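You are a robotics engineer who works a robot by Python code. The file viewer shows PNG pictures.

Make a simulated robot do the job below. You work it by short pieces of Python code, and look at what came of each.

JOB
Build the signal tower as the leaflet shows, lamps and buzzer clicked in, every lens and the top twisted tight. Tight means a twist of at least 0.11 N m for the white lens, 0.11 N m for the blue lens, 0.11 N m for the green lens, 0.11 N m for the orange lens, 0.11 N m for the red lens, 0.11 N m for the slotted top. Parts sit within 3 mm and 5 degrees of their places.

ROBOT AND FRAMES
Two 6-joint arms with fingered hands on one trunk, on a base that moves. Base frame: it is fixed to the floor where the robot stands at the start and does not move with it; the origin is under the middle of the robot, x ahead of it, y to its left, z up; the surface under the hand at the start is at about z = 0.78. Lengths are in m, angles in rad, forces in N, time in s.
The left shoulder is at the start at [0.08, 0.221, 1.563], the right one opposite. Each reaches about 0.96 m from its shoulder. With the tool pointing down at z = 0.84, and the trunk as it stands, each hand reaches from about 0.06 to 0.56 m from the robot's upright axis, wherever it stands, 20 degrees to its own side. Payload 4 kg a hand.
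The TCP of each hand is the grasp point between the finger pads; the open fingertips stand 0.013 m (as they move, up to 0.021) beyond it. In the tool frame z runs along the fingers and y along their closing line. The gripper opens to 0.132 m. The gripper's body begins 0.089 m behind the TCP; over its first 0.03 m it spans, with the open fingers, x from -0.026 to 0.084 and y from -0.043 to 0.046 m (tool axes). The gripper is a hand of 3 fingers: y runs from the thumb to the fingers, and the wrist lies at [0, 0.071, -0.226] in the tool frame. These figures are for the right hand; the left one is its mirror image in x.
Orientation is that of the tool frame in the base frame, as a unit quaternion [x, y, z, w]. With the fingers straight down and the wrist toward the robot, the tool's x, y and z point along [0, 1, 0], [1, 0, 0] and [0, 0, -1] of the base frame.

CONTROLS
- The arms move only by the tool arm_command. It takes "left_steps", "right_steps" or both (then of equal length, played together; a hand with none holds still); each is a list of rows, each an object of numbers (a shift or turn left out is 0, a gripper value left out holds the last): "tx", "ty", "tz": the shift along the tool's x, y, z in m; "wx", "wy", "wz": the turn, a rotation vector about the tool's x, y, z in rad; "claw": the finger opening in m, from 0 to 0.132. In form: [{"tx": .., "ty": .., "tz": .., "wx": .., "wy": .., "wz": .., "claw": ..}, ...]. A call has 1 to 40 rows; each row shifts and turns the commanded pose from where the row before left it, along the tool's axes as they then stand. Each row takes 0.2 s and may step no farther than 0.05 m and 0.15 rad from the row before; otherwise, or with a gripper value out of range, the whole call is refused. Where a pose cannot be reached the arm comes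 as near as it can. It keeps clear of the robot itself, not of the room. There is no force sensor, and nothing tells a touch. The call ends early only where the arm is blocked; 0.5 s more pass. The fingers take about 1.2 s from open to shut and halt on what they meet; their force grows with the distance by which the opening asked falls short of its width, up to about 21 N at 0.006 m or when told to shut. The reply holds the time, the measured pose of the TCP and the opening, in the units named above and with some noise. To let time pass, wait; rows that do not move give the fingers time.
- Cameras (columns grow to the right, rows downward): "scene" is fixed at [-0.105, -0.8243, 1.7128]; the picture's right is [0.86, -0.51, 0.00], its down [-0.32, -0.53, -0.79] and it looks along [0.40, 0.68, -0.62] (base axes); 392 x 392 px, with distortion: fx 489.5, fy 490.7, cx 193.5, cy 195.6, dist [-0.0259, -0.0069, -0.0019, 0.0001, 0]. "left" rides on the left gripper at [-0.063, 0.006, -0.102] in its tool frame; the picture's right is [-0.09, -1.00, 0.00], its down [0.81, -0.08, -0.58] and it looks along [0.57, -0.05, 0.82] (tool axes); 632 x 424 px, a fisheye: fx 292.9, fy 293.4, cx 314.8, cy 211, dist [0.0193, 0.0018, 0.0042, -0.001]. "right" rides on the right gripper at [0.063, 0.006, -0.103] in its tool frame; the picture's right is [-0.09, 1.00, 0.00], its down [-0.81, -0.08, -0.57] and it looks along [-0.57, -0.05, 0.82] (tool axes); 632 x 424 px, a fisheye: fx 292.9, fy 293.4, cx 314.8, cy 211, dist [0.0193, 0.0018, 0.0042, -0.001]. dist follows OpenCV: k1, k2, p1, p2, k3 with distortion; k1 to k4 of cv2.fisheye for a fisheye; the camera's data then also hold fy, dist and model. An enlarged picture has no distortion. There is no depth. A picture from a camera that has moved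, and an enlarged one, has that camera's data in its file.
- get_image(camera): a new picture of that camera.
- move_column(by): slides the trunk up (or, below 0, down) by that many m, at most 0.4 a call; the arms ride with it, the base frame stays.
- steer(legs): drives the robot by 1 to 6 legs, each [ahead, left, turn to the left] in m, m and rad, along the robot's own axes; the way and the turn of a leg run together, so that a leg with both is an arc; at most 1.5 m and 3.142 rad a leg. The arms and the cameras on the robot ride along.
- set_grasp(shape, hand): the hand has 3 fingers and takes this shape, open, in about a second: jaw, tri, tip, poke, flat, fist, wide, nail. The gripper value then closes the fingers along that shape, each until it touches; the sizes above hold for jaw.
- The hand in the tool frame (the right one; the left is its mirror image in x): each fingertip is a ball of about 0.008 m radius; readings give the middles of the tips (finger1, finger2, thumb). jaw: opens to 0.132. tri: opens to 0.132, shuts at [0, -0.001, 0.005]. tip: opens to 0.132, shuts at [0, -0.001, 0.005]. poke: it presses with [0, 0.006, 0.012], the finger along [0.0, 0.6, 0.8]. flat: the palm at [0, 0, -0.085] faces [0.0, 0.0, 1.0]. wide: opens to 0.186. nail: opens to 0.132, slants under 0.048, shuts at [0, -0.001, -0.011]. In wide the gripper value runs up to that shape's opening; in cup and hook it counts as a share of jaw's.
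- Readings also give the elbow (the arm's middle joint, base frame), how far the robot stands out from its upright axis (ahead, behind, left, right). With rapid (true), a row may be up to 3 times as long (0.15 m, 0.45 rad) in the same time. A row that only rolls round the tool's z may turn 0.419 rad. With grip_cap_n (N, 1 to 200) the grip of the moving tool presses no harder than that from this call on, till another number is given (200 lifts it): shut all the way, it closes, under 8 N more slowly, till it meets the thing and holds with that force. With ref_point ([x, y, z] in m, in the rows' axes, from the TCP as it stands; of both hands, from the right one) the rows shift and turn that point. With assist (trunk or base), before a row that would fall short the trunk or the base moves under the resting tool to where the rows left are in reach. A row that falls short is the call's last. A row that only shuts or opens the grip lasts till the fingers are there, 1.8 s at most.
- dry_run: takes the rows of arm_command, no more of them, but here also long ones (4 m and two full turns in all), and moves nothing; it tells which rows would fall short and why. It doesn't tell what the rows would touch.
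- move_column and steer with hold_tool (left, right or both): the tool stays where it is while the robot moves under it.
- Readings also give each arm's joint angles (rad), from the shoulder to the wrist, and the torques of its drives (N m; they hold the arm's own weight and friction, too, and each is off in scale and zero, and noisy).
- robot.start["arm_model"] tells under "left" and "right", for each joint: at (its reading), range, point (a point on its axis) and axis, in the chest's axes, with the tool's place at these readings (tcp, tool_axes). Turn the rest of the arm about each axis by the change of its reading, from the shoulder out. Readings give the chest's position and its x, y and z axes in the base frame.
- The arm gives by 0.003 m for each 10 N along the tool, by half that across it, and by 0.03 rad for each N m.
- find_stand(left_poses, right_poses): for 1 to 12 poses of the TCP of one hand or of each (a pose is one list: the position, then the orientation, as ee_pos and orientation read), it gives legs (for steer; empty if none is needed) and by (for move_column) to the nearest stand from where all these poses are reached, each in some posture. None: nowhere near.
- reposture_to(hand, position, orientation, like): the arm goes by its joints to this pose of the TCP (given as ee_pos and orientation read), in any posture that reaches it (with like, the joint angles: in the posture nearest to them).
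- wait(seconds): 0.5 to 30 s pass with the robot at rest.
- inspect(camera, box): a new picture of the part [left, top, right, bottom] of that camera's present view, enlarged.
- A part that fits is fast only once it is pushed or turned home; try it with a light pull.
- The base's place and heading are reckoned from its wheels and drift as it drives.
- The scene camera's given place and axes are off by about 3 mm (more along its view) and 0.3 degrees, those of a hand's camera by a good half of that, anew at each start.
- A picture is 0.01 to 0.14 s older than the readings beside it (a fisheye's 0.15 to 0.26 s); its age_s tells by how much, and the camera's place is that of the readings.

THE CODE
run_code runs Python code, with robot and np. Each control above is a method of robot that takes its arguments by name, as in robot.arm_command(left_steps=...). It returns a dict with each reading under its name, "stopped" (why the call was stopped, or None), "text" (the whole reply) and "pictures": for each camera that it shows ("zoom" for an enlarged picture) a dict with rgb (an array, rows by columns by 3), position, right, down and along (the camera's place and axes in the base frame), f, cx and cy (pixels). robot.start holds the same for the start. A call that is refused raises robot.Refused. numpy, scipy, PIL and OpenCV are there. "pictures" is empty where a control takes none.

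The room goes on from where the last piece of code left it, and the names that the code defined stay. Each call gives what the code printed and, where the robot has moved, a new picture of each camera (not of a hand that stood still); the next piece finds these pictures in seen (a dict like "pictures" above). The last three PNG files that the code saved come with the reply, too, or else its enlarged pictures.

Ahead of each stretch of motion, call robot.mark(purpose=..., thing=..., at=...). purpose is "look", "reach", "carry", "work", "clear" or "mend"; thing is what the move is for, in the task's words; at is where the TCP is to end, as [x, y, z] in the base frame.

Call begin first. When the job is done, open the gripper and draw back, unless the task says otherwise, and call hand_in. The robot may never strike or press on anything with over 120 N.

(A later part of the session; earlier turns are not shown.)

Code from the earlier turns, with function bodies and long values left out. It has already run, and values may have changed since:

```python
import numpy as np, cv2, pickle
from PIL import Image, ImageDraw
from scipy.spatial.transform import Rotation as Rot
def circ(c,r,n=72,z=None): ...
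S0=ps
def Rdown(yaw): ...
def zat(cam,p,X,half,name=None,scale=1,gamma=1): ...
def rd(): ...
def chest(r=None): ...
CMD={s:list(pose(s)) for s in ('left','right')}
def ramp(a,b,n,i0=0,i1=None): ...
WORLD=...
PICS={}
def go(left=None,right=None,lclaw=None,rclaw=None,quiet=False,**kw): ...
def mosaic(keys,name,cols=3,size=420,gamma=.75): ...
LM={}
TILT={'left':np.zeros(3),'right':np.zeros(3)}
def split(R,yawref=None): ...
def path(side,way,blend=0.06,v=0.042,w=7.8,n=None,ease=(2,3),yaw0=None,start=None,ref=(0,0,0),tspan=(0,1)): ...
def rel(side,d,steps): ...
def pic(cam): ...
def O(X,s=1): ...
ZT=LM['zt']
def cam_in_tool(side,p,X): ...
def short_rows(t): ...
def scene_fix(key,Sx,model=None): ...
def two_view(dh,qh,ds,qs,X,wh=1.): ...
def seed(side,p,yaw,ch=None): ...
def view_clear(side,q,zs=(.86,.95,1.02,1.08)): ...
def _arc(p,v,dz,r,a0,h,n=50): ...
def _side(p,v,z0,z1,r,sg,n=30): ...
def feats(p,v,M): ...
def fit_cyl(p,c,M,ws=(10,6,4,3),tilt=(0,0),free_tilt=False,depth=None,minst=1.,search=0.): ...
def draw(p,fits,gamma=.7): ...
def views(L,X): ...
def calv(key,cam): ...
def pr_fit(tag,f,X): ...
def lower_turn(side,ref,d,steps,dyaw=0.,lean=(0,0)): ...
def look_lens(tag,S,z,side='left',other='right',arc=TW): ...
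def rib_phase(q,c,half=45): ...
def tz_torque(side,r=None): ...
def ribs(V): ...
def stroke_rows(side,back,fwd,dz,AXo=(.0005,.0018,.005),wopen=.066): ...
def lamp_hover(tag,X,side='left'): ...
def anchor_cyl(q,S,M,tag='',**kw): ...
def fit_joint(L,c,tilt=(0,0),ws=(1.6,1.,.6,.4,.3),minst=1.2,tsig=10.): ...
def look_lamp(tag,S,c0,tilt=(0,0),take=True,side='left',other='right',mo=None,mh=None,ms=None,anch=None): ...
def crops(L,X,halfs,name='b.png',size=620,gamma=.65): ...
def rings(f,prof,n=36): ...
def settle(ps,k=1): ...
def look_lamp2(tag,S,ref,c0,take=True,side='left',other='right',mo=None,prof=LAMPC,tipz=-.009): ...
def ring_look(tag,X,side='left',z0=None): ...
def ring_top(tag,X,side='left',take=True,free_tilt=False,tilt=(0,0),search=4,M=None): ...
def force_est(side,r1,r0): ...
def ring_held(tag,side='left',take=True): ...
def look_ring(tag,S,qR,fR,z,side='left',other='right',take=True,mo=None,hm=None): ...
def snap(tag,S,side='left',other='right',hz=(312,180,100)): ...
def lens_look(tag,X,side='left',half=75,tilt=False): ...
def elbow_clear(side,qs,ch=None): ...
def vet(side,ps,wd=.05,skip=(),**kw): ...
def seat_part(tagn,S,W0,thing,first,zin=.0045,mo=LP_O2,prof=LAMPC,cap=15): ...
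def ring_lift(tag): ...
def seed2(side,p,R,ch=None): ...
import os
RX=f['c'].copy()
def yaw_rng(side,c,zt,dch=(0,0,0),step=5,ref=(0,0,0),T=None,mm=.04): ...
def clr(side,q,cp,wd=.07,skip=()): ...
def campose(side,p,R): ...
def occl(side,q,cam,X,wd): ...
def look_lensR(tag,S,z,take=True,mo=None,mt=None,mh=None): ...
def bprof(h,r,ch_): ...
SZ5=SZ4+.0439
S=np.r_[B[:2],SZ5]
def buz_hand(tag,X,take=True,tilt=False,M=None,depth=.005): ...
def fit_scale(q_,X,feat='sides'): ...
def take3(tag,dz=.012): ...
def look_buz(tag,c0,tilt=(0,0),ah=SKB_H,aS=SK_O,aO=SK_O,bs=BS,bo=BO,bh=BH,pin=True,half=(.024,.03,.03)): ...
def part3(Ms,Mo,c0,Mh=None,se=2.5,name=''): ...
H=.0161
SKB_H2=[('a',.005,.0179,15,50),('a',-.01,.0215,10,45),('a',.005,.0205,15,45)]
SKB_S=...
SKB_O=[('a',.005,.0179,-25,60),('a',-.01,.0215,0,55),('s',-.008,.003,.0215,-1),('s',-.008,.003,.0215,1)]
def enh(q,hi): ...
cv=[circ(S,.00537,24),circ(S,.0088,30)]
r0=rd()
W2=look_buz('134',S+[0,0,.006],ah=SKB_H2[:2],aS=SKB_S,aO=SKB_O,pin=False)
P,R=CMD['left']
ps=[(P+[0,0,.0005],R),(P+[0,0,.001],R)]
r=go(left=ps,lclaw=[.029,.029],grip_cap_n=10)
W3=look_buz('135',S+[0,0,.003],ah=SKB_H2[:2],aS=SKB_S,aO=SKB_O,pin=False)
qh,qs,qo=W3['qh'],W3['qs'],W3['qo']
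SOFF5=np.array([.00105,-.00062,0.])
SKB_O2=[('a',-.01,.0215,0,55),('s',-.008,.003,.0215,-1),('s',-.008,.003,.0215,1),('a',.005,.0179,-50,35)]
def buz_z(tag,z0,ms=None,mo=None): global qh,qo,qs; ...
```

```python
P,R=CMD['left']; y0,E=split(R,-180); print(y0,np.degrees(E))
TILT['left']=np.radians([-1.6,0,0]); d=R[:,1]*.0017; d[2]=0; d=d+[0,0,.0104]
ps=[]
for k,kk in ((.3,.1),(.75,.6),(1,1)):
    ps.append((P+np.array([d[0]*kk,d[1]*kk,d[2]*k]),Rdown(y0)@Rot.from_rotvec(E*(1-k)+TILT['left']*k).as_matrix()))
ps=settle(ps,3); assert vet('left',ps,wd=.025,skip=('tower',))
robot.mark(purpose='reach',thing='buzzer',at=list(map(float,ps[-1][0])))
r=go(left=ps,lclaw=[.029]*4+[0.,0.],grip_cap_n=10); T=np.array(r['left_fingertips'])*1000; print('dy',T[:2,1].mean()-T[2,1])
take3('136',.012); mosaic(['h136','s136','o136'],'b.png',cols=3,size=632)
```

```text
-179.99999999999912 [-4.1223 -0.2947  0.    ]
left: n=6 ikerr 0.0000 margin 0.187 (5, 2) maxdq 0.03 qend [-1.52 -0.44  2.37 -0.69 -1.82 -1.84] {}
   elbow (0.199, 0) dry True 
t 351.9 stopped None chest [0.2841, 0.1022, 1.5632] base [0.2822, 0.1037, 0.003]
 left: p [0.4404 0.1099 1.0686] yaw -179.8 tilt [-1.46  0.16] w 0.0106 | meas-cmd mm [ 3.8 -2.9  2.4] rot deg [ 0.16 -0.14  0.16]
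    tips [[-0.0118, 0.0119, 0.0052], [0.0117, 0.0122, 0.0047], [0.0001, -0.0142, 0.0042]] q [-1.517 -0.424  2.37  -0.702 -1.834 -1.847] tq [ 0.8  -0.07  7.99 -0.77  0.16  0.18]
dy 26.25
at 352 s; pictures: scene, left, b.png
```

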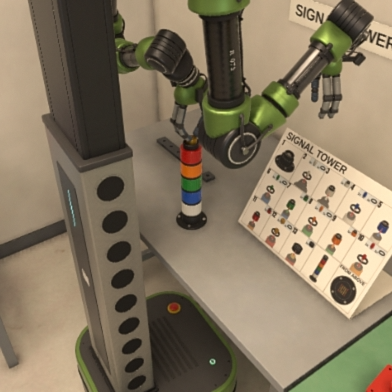

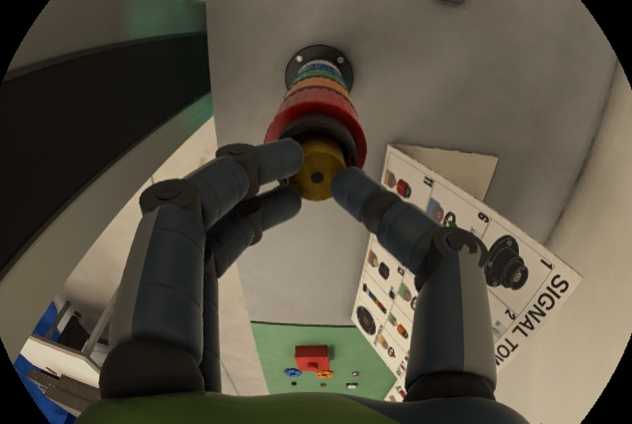

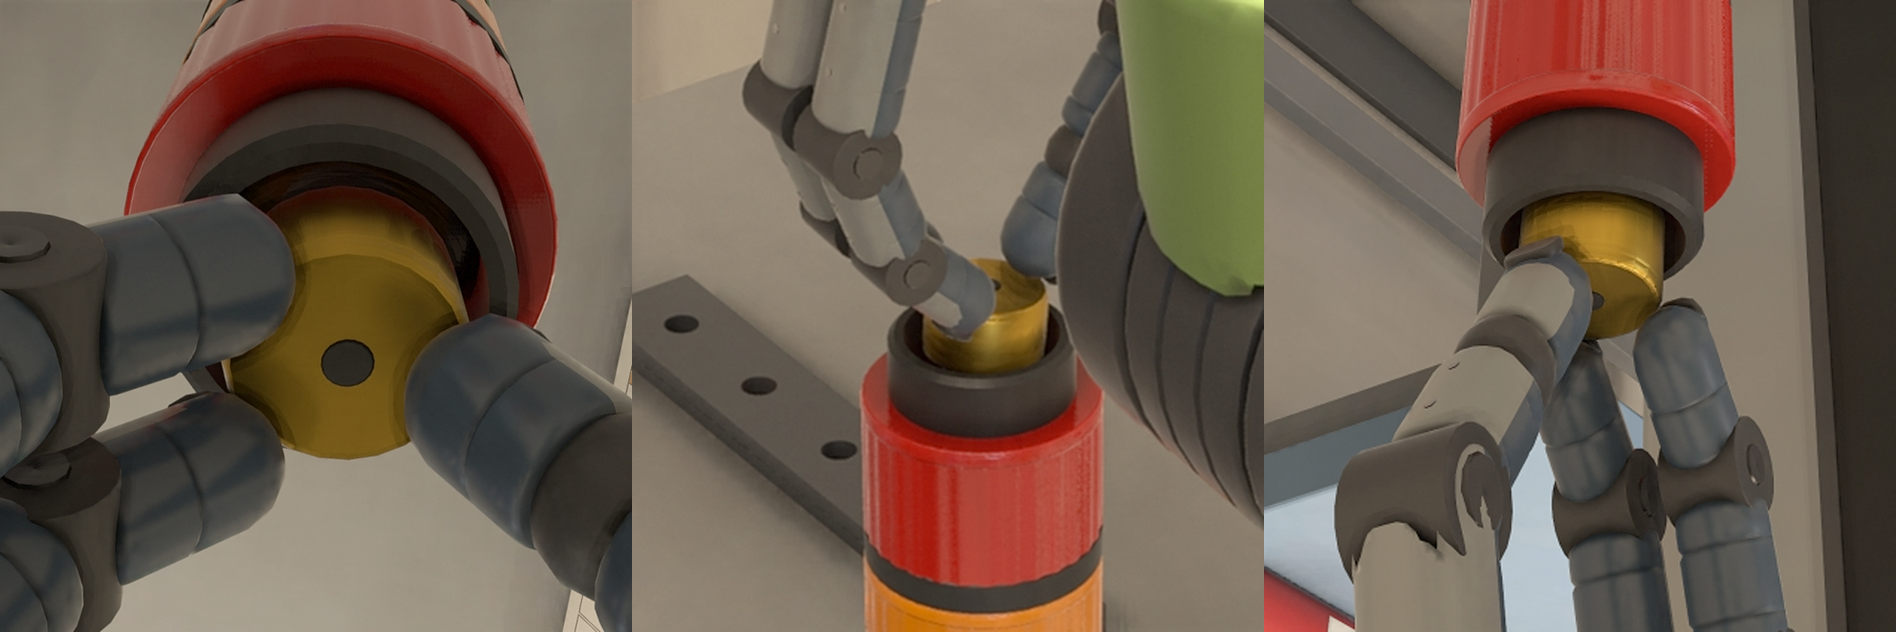

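```python
r0=rd()
ps=settle(rel('left',[0,0,-.0078],[.25,.5,.75,1]),2)
robot.mark(purpose='work',thing='buzzer',at=list(map(float,ps[-1][0])))
r=go(left=ps,grip_cap_n=20); force_est('left',r,r0); T=np.array(r['left_fingertips'])*1000; print('dy',T[:2,1].mean()-T[2,1])
take3('137',.012); mosaic(['h137','s137','o137'],'b.png',cols=3,size=632)
MSz=[('a',H-.001,.0139,25,22),('a',H-.0002,.013,175,15)]; MOz=[('a',H-.0002,.013,-135,25),('a',H,.0128,-40,25)]
def hand_z(tag):
    q_=calv('h'+tag,'left'); anchor_cyl(q_,S,SKB_H2[:2],'hand',search=5,ws=(12,8,5,4)); f_=fit_cyl(q_,S+[0,0,.001],[('a',H+.0001,.003,0,180),('a',H,.0128,15,35),('a',H-.001,.0139,185,20)],search=3,ws=(10,6,4))
    u=f_['c']-q_['position']; t=((S[:2]-q_['position'][:2])@u[:2])/(u[:2]@u[:2]); X=q_['position']+u*t; print(tag,'hand',((X-S)*1000).round(2),round(f_['inl'],2),'in tool',(cam_in_tool('left',q_,X+[0,0,H])*1000).round(1))
for t in ('135','136','137'): hand_z(t)
```

```text
t 353.2 stopped None chest [0.2835, 0.1021, 1.5641] base [0.2822, 0.1037, 0.003]
 left: p [0.4415 0.1107 1.0664] yaw -179.8 tilt [-1.13 -0.  ] w 0.0113 | meas-cmd mm [ 4.9 -2.1  8. ] rot deg [ 0.   -0.47  0.16]
    tips [[-0.0116, 0.0125, 0.0055], [0.0118, 0.0148, 0.0061], [0.0003, -0.0129, 0.0028]] q [-1.518 -0.428  2.367 -0.705 -1.826 -1.84 ] tq [ 0.4  -3.11  1.47  0.79 -0.11  0.17]
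dtau [-0.4  -3.04 -6.52  1.56 -0.27 -0.01] per 1 N up [-0.001 -0.214 -0.336  0.062 -0.018  0.   ]
dy 26.55
  anchor hand [ 1.44 -0.65  0.26] lean [0. 0.] q 0.033 n 96 inl 0.93
135 hand [ 0.05 -0.    0.94] 0.64 in tool [-0.5  2.8  0.8]
  anchor hand [ 1.09 -1.12  0.53] lean [0. 0.] q 0.029 n 90 inl 0.88
136 hand [1.53 0.11 1.97] 0.6 in tool [-0.3 -1.2 11.5]
  anchor hand [ 0.58 -0.34  0.18] lean [0. 0.] q 0.030 n 89 inl 0.87
137 hand [ 0.33  0.02 -0.7 ] 0.87 in tool [ 0.1  0.6 12.3]
at 353 s; pictures: scene, b.png
```

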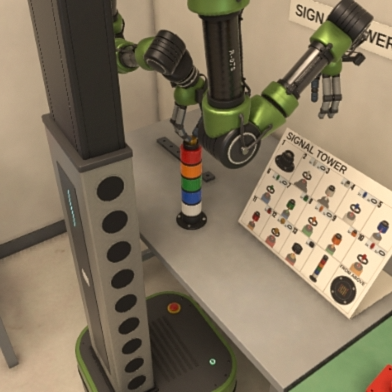

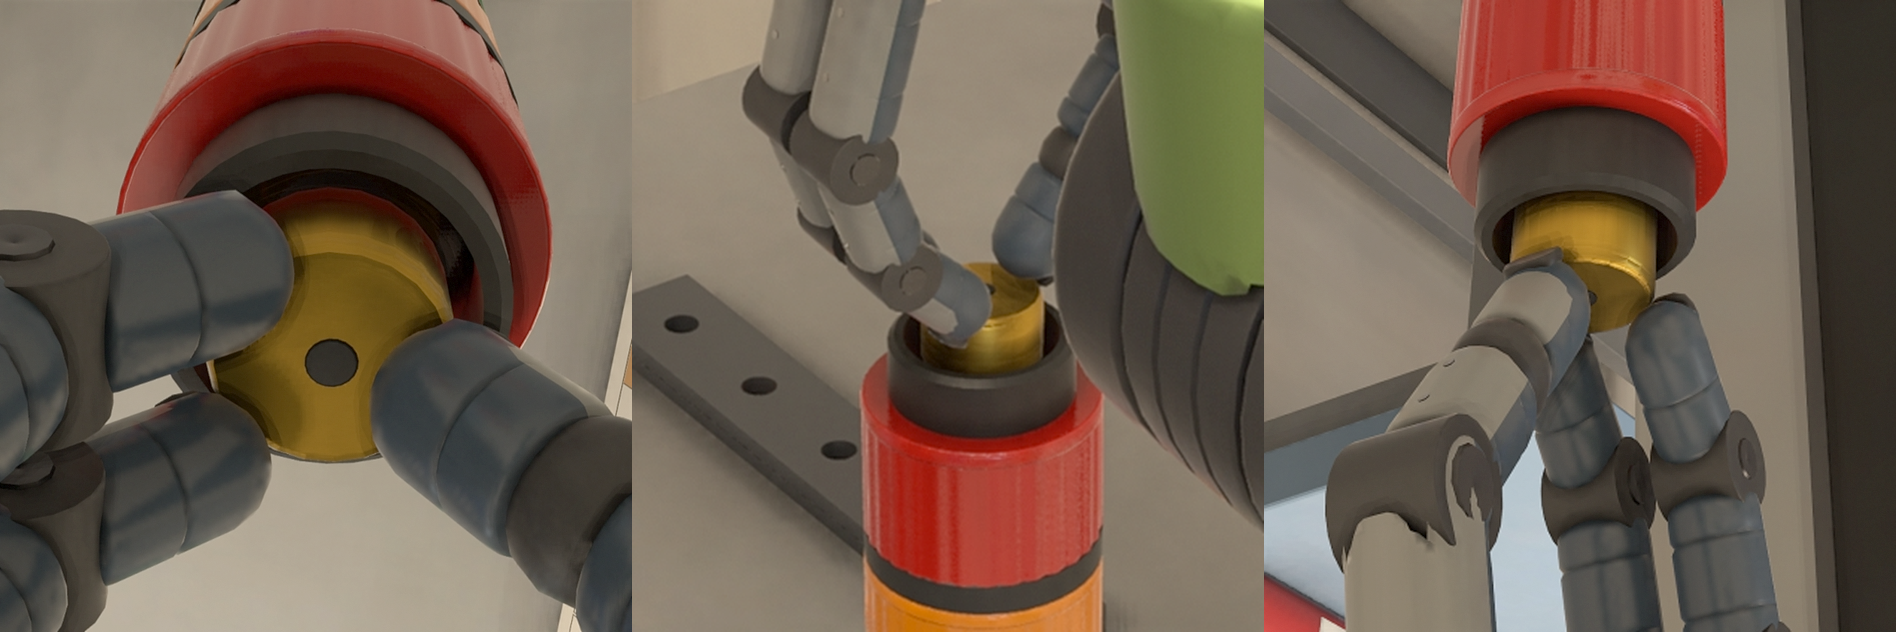

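```python
L=[]
for t in ('135','136','137'):
    qs=calv('s'+t,'scene'); qs['position']=qs['position']-SOFF5; qo=calv('o'+t,'right'); anchor_cyl(qo,S,SKB_O2,'other',search=4)
    cv=[circ(S+[0,0,H],.0128,48)]
    crops([(enh(qs,190),cv),(enh(qo,190),cv)],S+[0,0,.014],[.022,.022],size=620,name='_x%s.png'%t); L.append(Image.open('_x%s.png'%t).copy()); os.remove('_x%s.png'%t)
M_=Image.new('RGB',(1860,1240))
for i,im in enumerate(L): M_.paste(im.crop((0,0,620,620)),(620*i,0)); M_.paste(im.crop((620,0,1240,620)),(620*i,620))
M_.save('a.png')
```

```text
anchor other [-0.   -1.55 -1.44] lean [0. 0.] q 0.054 n 151 inl 0.87
crop (156, 118, 274, 236) 5.254
crop (216, 201, 422, 407) 3.01
  anchor other [-0.1  -1.66 -1.4 ] lean [0. 0.] q 0.056 n 159 inl 0.93
crop (156, 125, 274, 243) 5.254
crop (225, 185, 429, 389) 3.039
  anchor other [ 0.48 -0.78 -1.46] lean [0. 0.] q 0.067 n 158 inl 0.95
crop (156, 125, 274, 243) 5.254
crop (217, 184, 421, 388) 3.039
at 353 s; pictures: a.png
```

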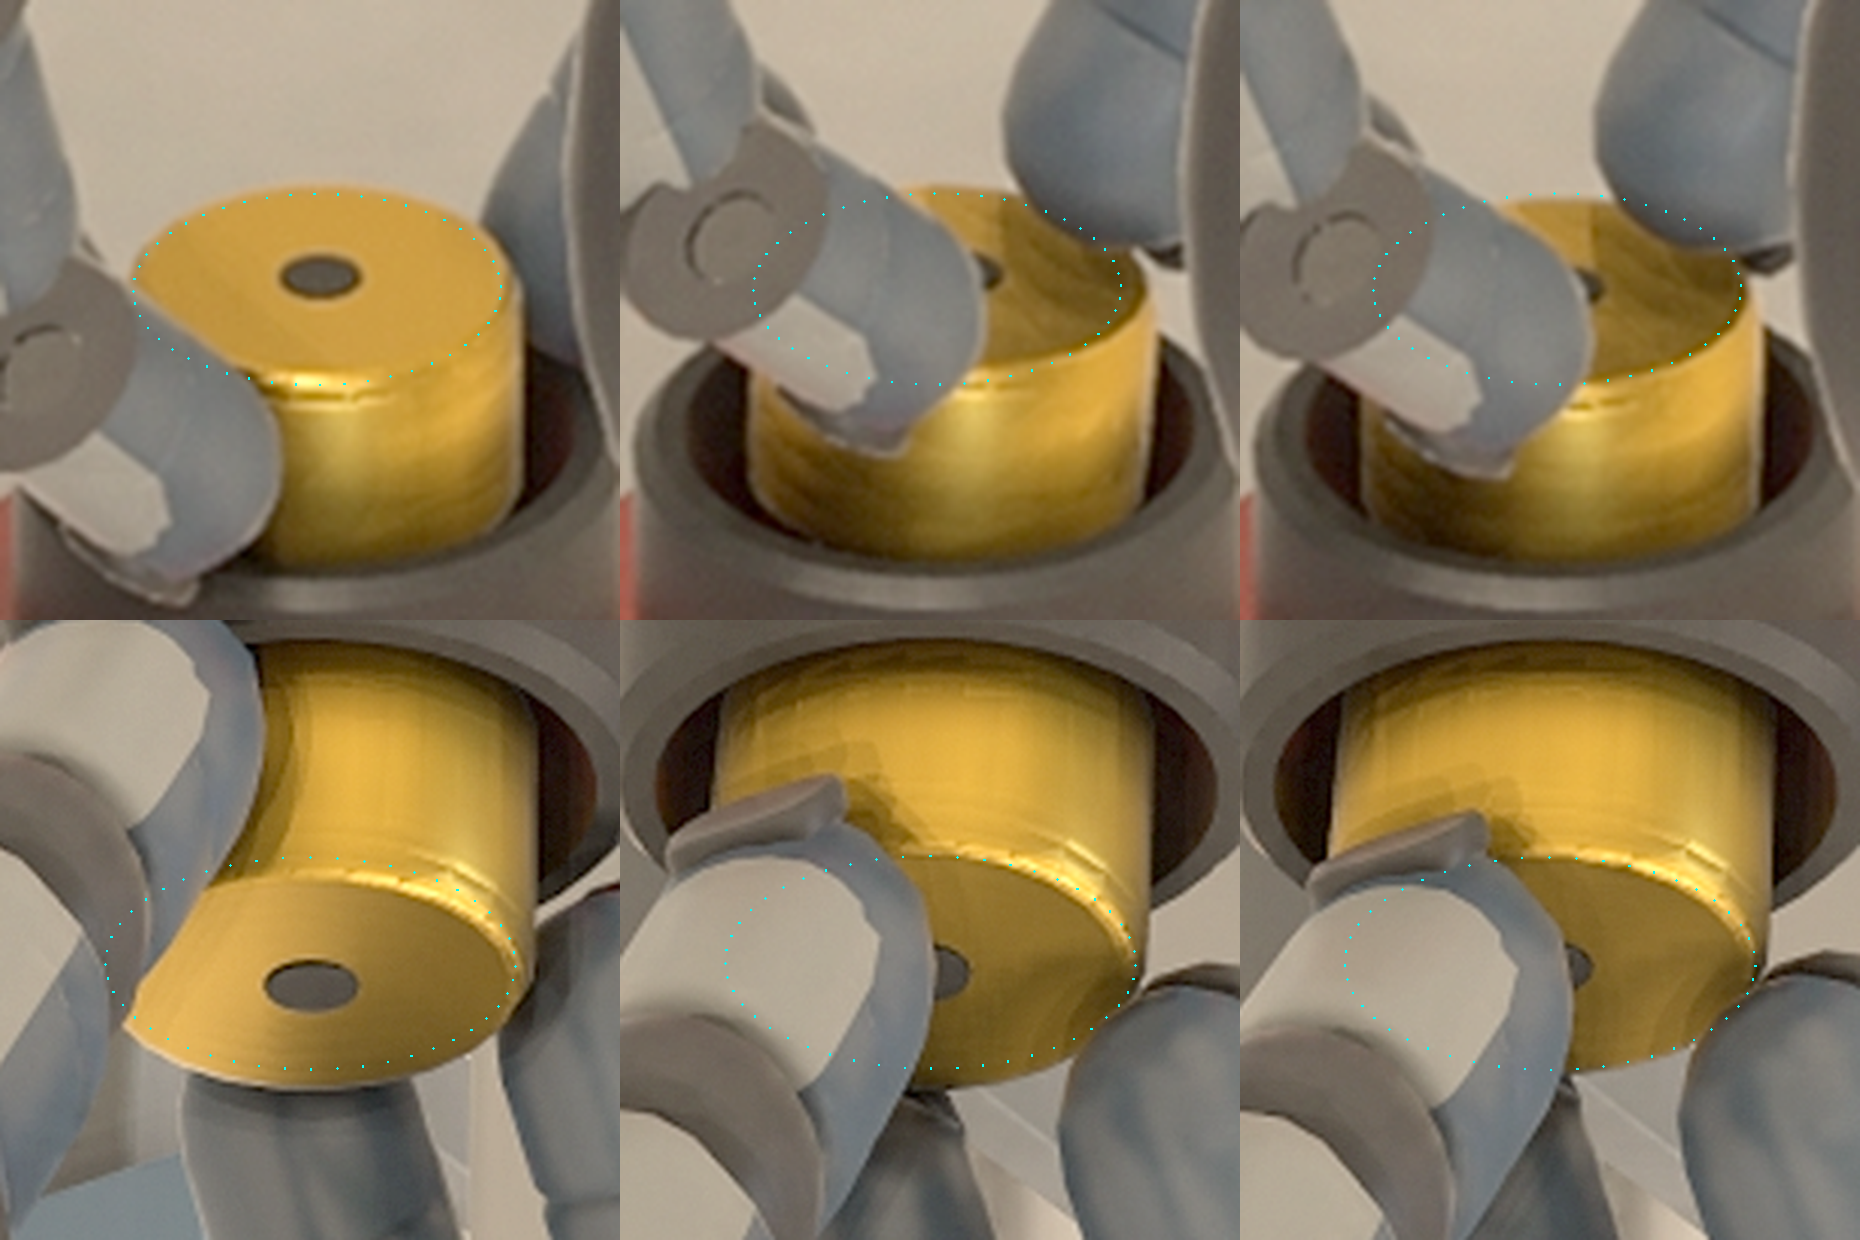

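```python
r1=rd()
ps=settle(rel('left',[0,0,.0080],[.4,.75,1]),1)
robot.mark(purpose='work',thing='buzzer',at=list(map(float,ps[-1][0])))
r=go(left=ps,grip_cap_n=6); force_est('left',r,r0); T=np.array(r['left_fingertips'])*1000; print('dy',T[:2,1].mean()-T[2,1])
take3('138',.012); hand_z('138')
def cmp3(tags):
    L=[]
    for t in tags:
        qs=calv('s'+t,'scene'); qs['position']=qs['position']-SOFF5; qo=calv('o'+t,'right'); anchor_cyl(qo,S,SKB_O2,'other',search=4)
        cv=[circ(S+[0,0,H],.0128,48)]
        crops([(enh(qs,190),cv),(enh(qo,190),cv)],S+[0,0,.014],[.022,.022],size=620,name='_x%s.png'%t); L.append(Image.open('_x%s.png'%t).copy()); os.remove('_x%s.png'%t)
    M_=Image.new('RGB',(620*len(L),1240))
    for i,im in enumerate(L): M_.paste(im.crop((0,0,620,620)),(620*i,0)); M_.paste(im.crop((620,0,1240,620)),(620*i,620))
    M_.save('a.png')
cmp3(['137','138'])
```

```text
t 354.6 stopped None chest [0.2838, 0.1016, 1.5639] base [0.2822, 0.1037, 0.003]
 left: p [0.441  0.111  1.0681] yaw -179.8 tilt [-1.3 -0. ] w 0.0095 | meas-cmd mm [ 4.4 -1.8  1.7] rot deg [ 0.   -0.3   0.16]
    tips [[-0.0116, 0.0125, 0.0055], [0.0114, 0.0139, 0.0053], [0.0003, -0.0129, 0.0028]] q [-1.515 -0.428  2.37  -0.703 -1.831 -1.847] tq [ 1.5  -0.03  8.81 -0.95 -0.09 -0.12]
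dtau [ 0.7   0.04  0.82 -0.18 -0.25 -0.3 ] per 1 N up [-0.001 -0.213 -0.335  0.062 -0.017  0.001]
dy 26.1
  anchor hand [ 1.97 -0.27  0.14] lean [0. 0.] q 0.030 n 91 inl 0.89
138 hand [ 0.31  0.01 -0.49] 0.88 in tool [ 0.2  0.5 13.3]
  anchor other [ 0.48 -0.78 -1.46] lean [0. 0.] q 0.067 n 158 inl 0.95
crop (156, 125, 274, 243) 5.254
crop (217, 184, 421, 388) 3.039
  anchor other [ 0.47 -0.8  -1.47] lean [0. 0.] q 0.055 n 158 inl 0.89
crop (156, 125, 274, 243) 5.254
crop (216, 183, 420, 387) 3.039
at 355 s; pictures: scene, a.png
```

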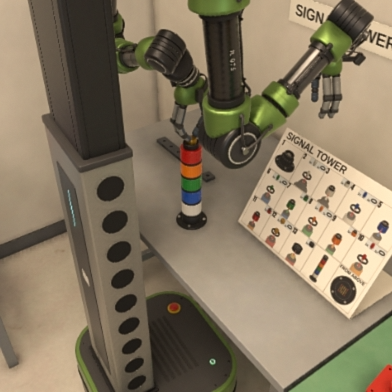

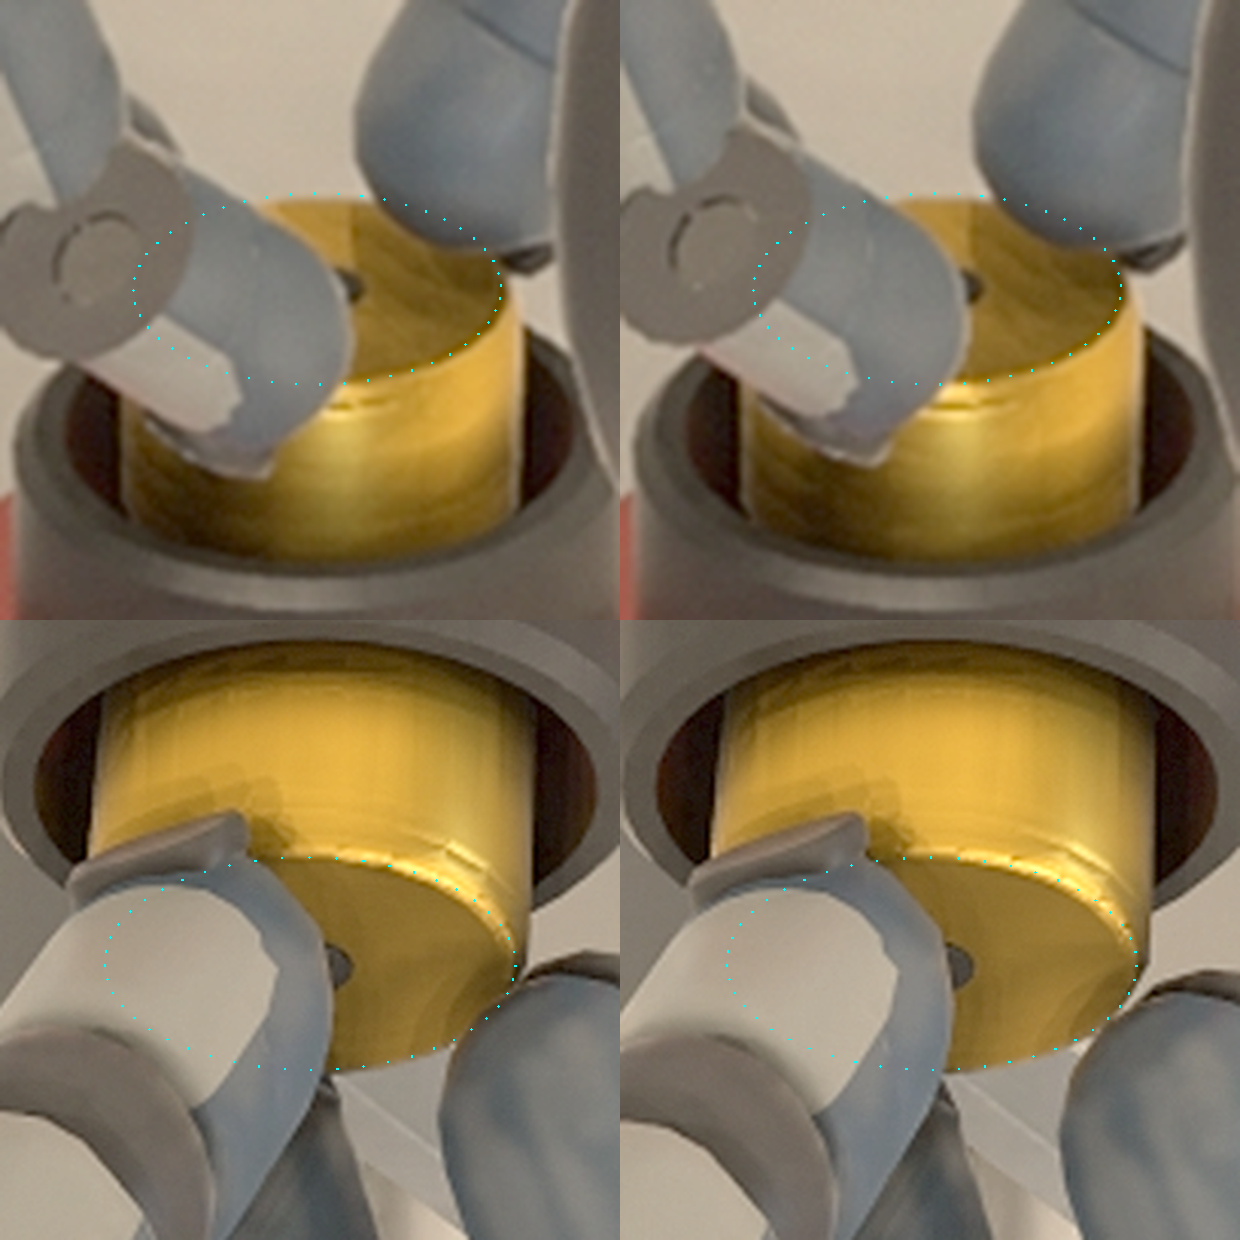

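```python
r1=rd()
ps=settle(rel('left',[0,0,.0022],[.6,1]),1)
robot.mark(purpose='work',thing='buzzer',at=list(map(float,ps[-1][0])))
r=go(left=ps,grip_cap_n=6); force_est('left',r,r1); T=np.array(r['left_fingertips'])*1000; print('dy',T[:2,1].mean()-T[2,1])
take3('139',.012); hand_z('139'); cmp3(['138','139'])
```

```text
t 355.9 stopped None chest [0.2861, 0.1005, 1.5623] base [0.2823, 0.1037, 0.003]
 left: p [0.4407 0.1126 1.0709] yaw -179.7 tilt [-1.38  0.08] w 0.0 | meas-cmd mm [ 4.1 -0.2  2.3] rot deg [ 0.09 -0.22  0.32]
    tips [[-0.0129, 0.0052, 0.0047], [0.0126, 0.0067, 0.0052], [0.0001, -0.008, 0.0043]] q [-1.515 -0.426  2.375 -0.703 -1.836 -1.852] tq [ 0.18  0.66  8.6  -0.53  0.07  0.16]
dtau [-1.32  0.69 -0.21  0.42  0.16  0.28] per 1 N up [-0.001 -0.213 -0.334  0.061 -0.017  0.001]
dy 13.95
  anchor hand [ 0.93 -1.23  0.58] lean [0. 0.] q 0.031 n 94 inl 0.91
139 hand [-0.23 -0.01 -0.75] 0.57 in tool [ 0.7  1.4 14.9]
  anchor other [ 0.47 -0.8  -1.47] lean [0. 0.] q 0.055 n 158 inl 0.89
crop (156, 125, 274, 243) 5.254
crop (216, 183, 420, 387) 3.039
  anchor other [ 0.36 -0.79 -1.29] lean [0. 0.] q 0.055 n 158 inl 0.94
crop (156, 125, 274, 243) 5.254
crop (217, 185, 421, 389) 3.039
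at 356 s; pictures: scene, left, a.png
```

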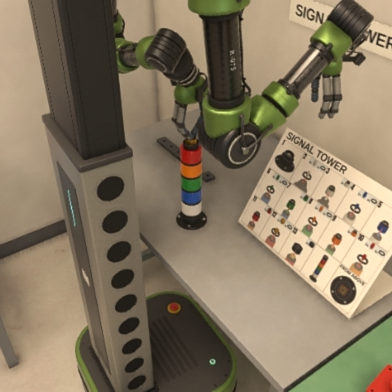

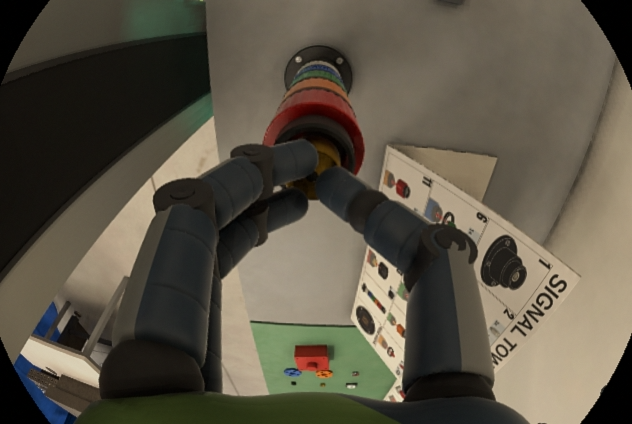

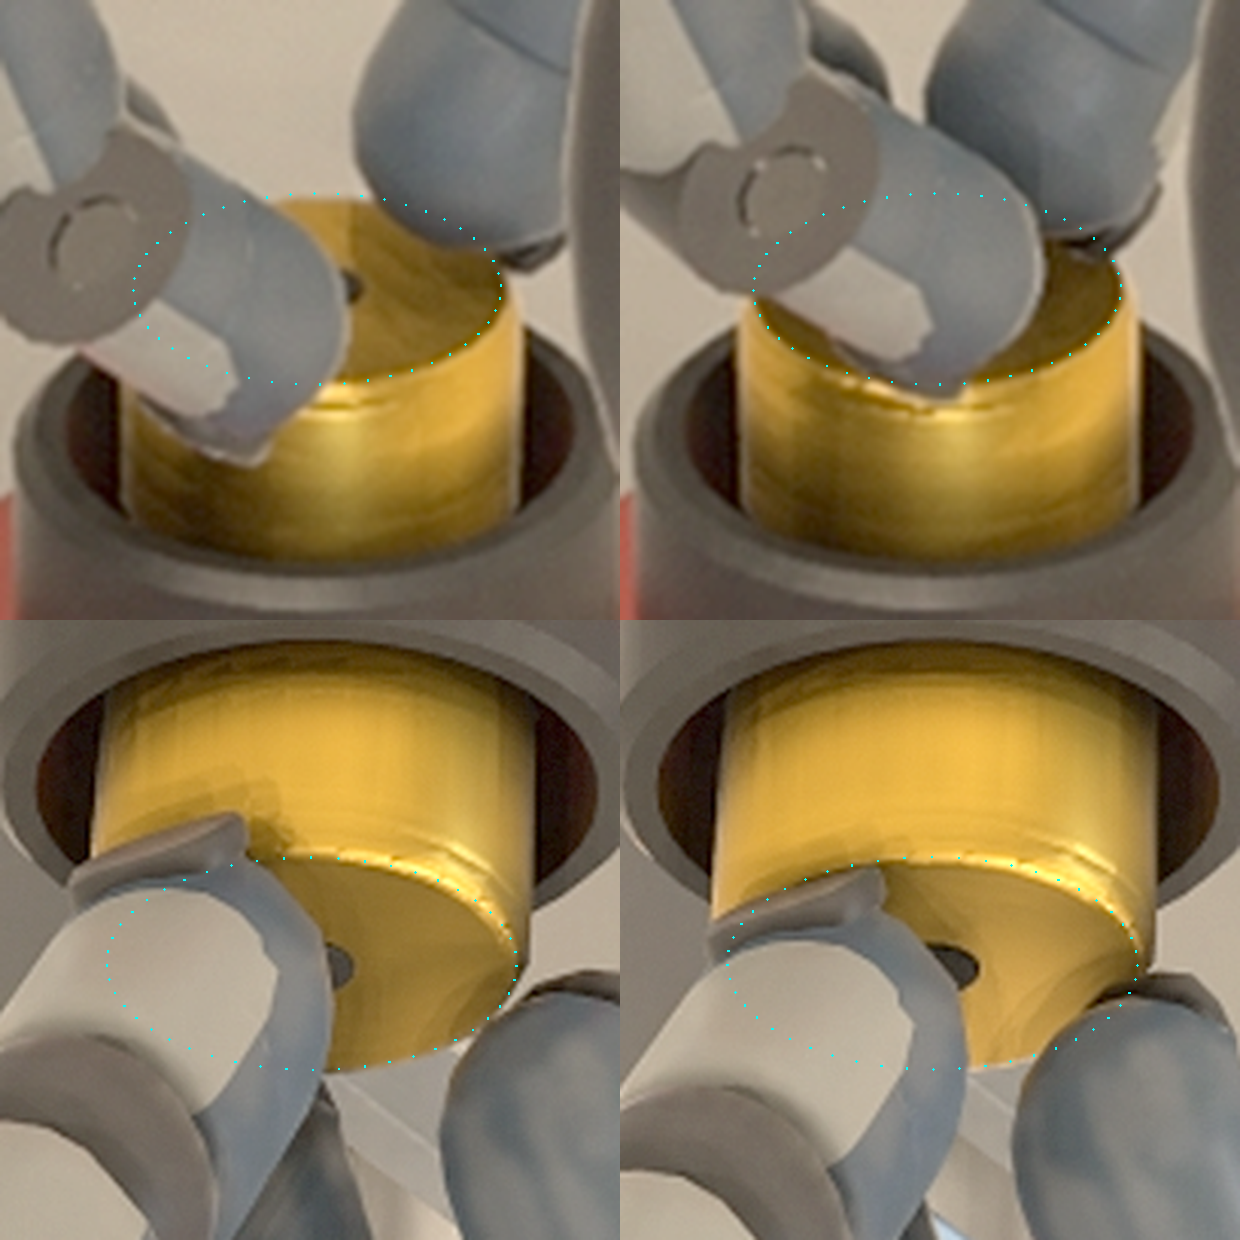

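```python
WORLD['tower'][2]=SZ5+.0165; ch=chest()
R3=O(LM['r3']); print(R3,O(LM['r1']),RX); R3=np.r_[R3[:2]+ (RX[:2]-O(LM['r1'])[:2])*.7,ZT]
print(yaw_rng('left',R3,.80))
TILT['left']=np.radians([-2.4,0,0]); P,R=CMD['left']; REF0=np.array([0,.0008,0])
A3=R3+[-.003,.0015,0]
way=[(P[0]+.002,P[1]+.002,P[2]+.02,-180),(.53,.19,1.075,-172),(.73,.36,.93,-146),(A3[0],A3[1],.86,-140),(A3[0],A3[1],.8176,-140)]
ps=settle(path('left',way,blend=[.012,.07,.06,.025],v=.04,ease=(2,5),ref=REF0))
print(vet('left',ps,wd=.066,skip=('tower',))); print([ (p*1000).round().tolist() for p,_ in ps])
```

```text
[0.7859 0.409  0.7791] [0.6472 0.469  0.7791] [0.6486 0.4693 0.7762]
(12, '6#########################                     #########################6', [(-163, -43), (67, 187)])
left: n=19 ikerr 0.0000 margin 0.099 (3, 2) maxdq 0.21 qend [ 0.14  0.08  1.16 -0.5  -0.73 -2.29] {}
   elbow (0.063, 8) dry True 
True
[[438.0, 114.0, 1078.0], [457.0, 130.0, 1086.0], [488.0, 155.0, 1081.0], [518.0, 180.0, 1074.0], [546.0, 204.0, 1061.0], [574.0, 227.0, 1044.0], [600.0, 249.0, 1025.0], [627.0, 272.0, 1006.0], [653.0, 294.0, 986.0], [679.0, 317.0, 967.0], [706.0, 339.0, 948.0], [730.0, 361.0, 926.0], [753.0, 382.0, 901.0], [772.0, 399.0, 876.0], [783.0, 409.0, 853.0], [785.0, 411.0, 833.0], [785.0, 411.0, 822.0], [785.0, 411.0, 818.0], [785.0, 411.0, 818.0]]
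at 356 s; pictures: scene
```

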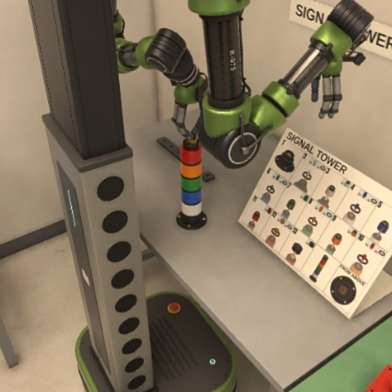

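```python
robot.mark(purpose='reach',thing='ring',at=list(map(float,ps[-1][0])))
r=go(left=ps,lclaw=[.012,.02]+ramp(.02,.066,len(ps)-2,2,8)[0:0]+[.02,.02,.03,.04,.05,.06]+[.066]*(len(ps)-8),grip_cap_n=10)
p=pic('left'); PICS['h140']=zat('left',p,R3,80)
q,f,a,ax=ring_top('140',R3,take=False,search=6)
PICS['s140']=zat('scene',S0,S+[0,0,.008],28); PICS['o140']=zat('right',pic('right'),S+[0,0,.008],36); Image.open('a.png').save('c.png'); buz_z('140',0.)
```

```text
t 359.9 stopped None chest [0.2862, 0.1024, 1.5633] base [0.2822, 0.1037, 0.003]
 left: p [0.7884 0.4107 0.8188] yaw -139.9 tilt [-2.06 -1.44] w 0.0655 | meas-cmd mm [ 3.9 -0.4  1.2] rot deg [0.1  0.23 0.04]
    tips [[-0.0115, 0.0419, 0.0052], [0.0122, 0.0395, 0.0053], [0.0003, -0.0421, 0.0038]] q [ 0.131  0.082  1.168 -0.511 -0.745 -2.279] tq [ 0.02 13.59  8.74 -0.52  0.26  0.16]
  ring [-1.25 -0.75 -0.51] lean [0. 0.] q 0.037 n 151 inl 0.88
  in tool [-0.68  1.13 41.1 ] [-0.4  2.4]
  anchor other [ 0.45 -0.72 -1.36] lean [0. 0.] q 0.056 n 158 inl 0.93
140 scene [-0.05  0.03 -0.22] 0.95 other [0.05 0.09 0.29] 0.93 views mm [-0.12  0.08  0.  ] miss [0.21, 0.21]
at 360 s; pictures: scene, left, c.png, a.png
```

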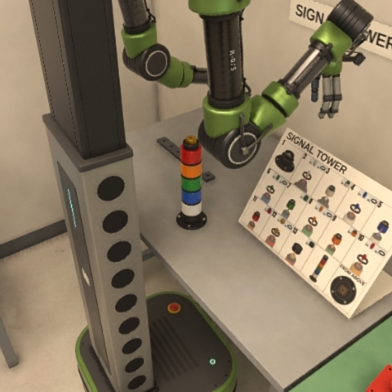

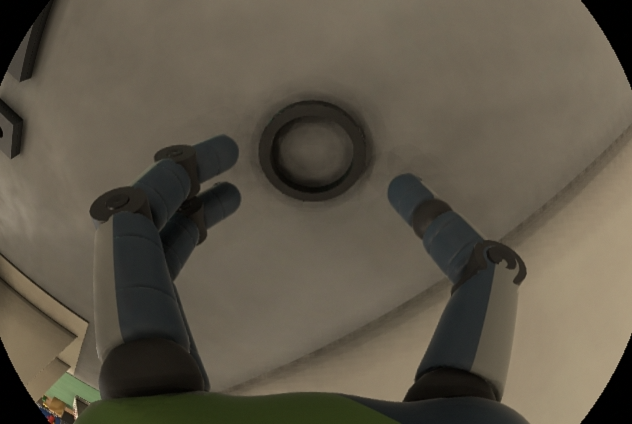

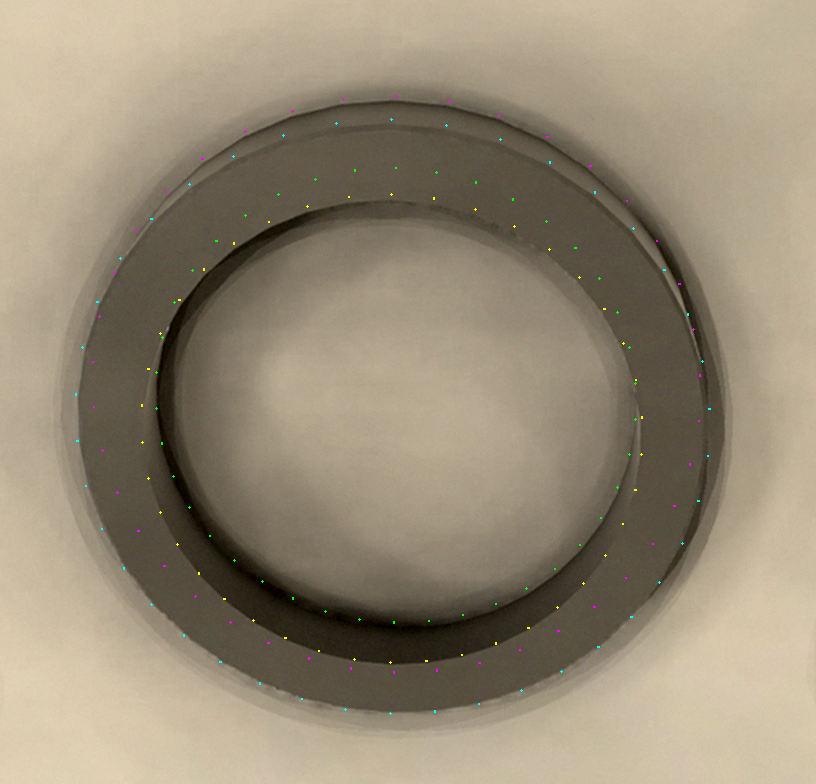

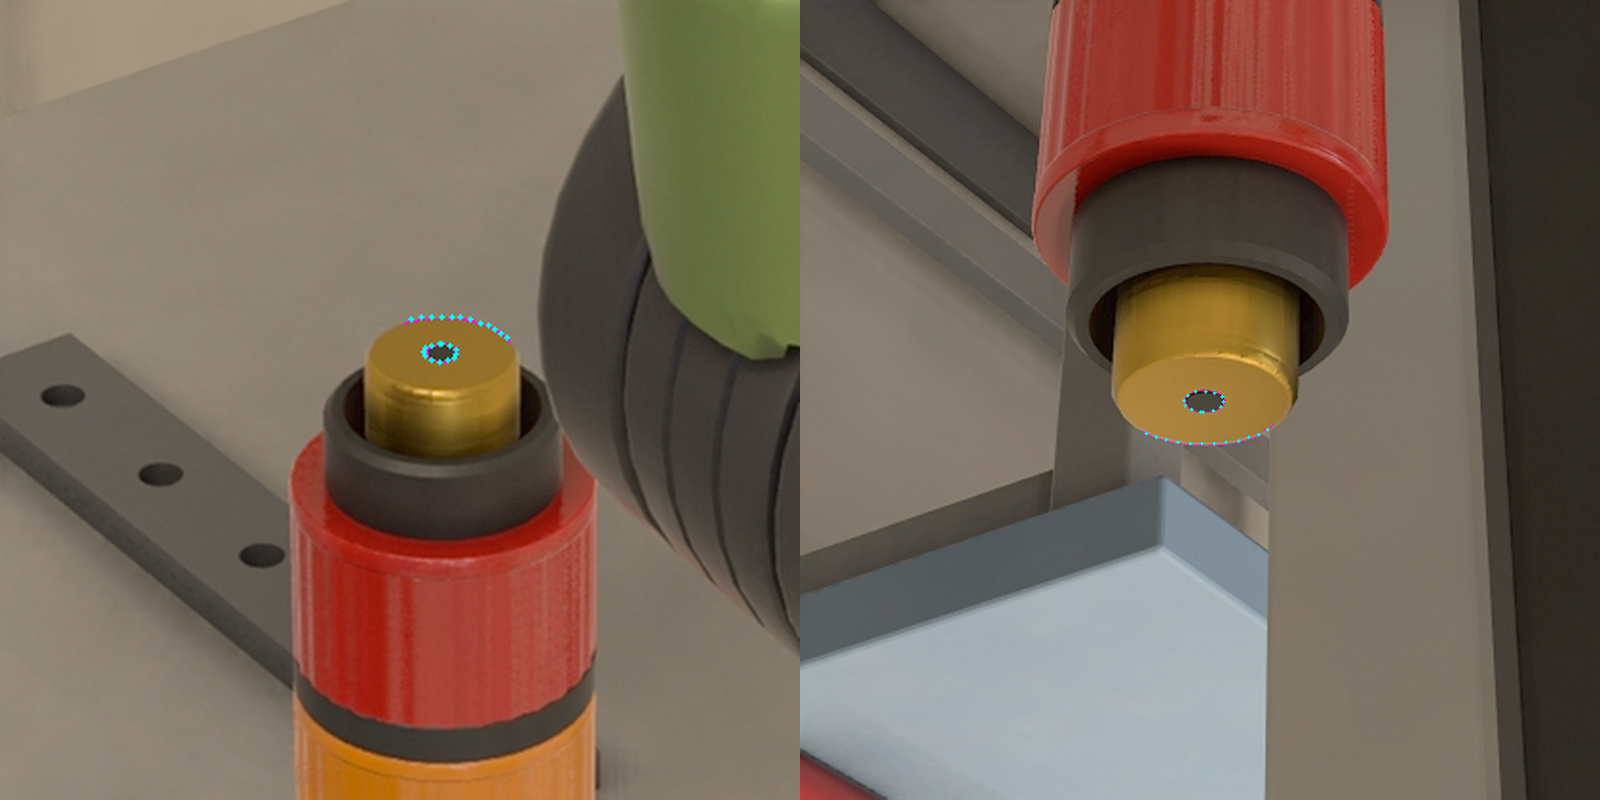

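```python
RX=f['c'].copy(); a2=np.array([-.0004,.0011,.0412])
d=CMD['left'][1]@(a2-[0,.0004,.0162]); ps=settle(rel('left',d,[(.45,.45,.2),(.9,.9,.5),(1,1,.76),(1,1,.93),(1,1,1)]))
r0=rd()
robot.mark(purpose='reach',thing='ring',at=list(map(float,ps[-1][0])))
r=go(left=ps); force_est('left',r,r0)
q,f,a,ax=ring_top('141',RX)
```

```text
t 361.2 stopped None chest [0.2861, 0.1023, 1.5634] base [0.2822, 0.1037, 0.003]
 left: p [0.7866 0.41   0.7964] yaw -140.0 tilt [-2.12 -1.29] w 0.0653 | meas-cmd mm [ 3.7 -0.3  3.8] rot deg [ 0.25  0.28 -0.06]
    tips [[-0.0115, 0.0419, 0.0052], [0.0122, 0.0395, 0.0053], [0.0003, -0.0421, 0.0038]] q [ 0.129  0.11   1.056 -0.564 -0.672 -2.211] tq [ 0.62 12.15  7.9  -0.47  0.22  0.17]
dtau [ 0.6  -1.44 -0.84  0.05 -0.04  0.01] per 1 N up [-0.001 -0.432 -0.352  0.031 -0.037  0.   ]
  ring [ 0.94 -0.04  1.05] lean [0. 0.] q 0.038 n 184 inl 1.04
  in tool [ 0.81 -0.14 17.75] [-0.3  2.4]
at 361 s; pictures: scene, left, a.png
```

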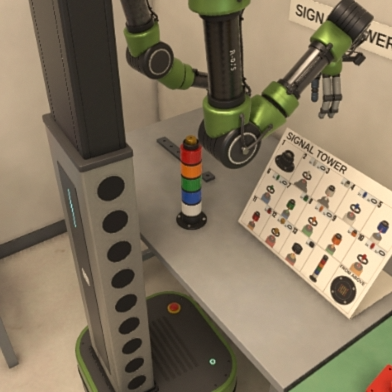

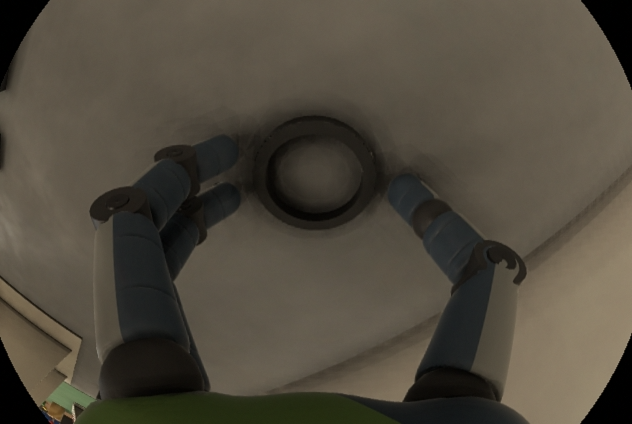

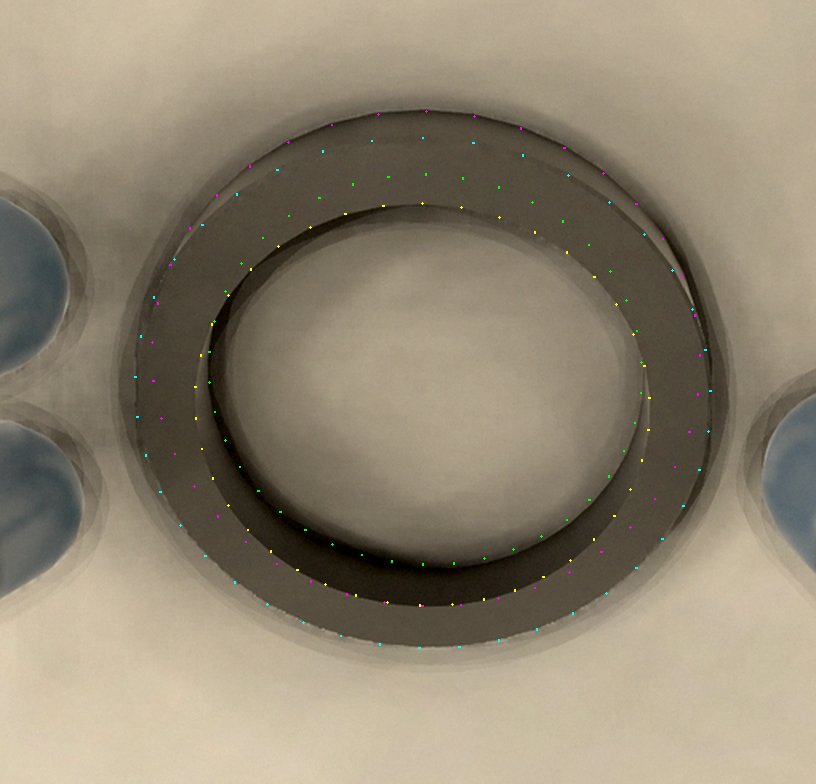

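```python
P,R=CMD['left']; P=P+R@np.array([.0005,0,0])+[0,0,-.0013]
ps=[(P,R),(P,R)]+[(P+[0,0,k*.001],R) for k in (1,2.2,3.4,4.7,6.2,8,10.5,14,17,18,18)]
robot.mark(purpose='carry',thing='ring',at=list(map(float,ps[-1][0])))
r=go(left=ps,lclaw=[.066]+[0.]*(len(ps)-1),grip_cap_n=4.5)
T=np.array(r['left_fingertips'])*1000; print('dy',T[:2,1].mean()-T[2,1])
qR,fR,a,ax=ring_held('142')
```

```text
t 365.2 stopped None chest [0.2861, 0.1024, 1.5633] base [0.2822, 0.1037, 0.003]
 left: p [0.7867 0.4091 0.8106] yaw -139.9 tilt [-2.12 -1.29] w 0.0449 | meas-cmd mm [ 3.5 -0.8  1.3] rot deg [0.25 0.28 0.04]
    tips [[-0.0122, 0.0242, 0.0053], [0.0124, 0.0231, 0.0051], [-0.0002, -0.0369, 0.0043]] q [ 0.127  0.086  1.136 -0.529 -0.723 -2.255] tq [ 0.54 12.66  9.43 -0.28  0.2   0.05]
dy 60.550000000000004
   [-0.49 -3.2  17.57] [0.5 5. ] q 0.042 inl 1.04
   [-0.49 -3.2  17.56] [0.5 5. ] q 0.042 inl 1.04
   [-0.49 -3.2  17.57] [0.5 5. ] q 0.041 inl 1.04
at 365 s; pictures: scene, left, a.png
```

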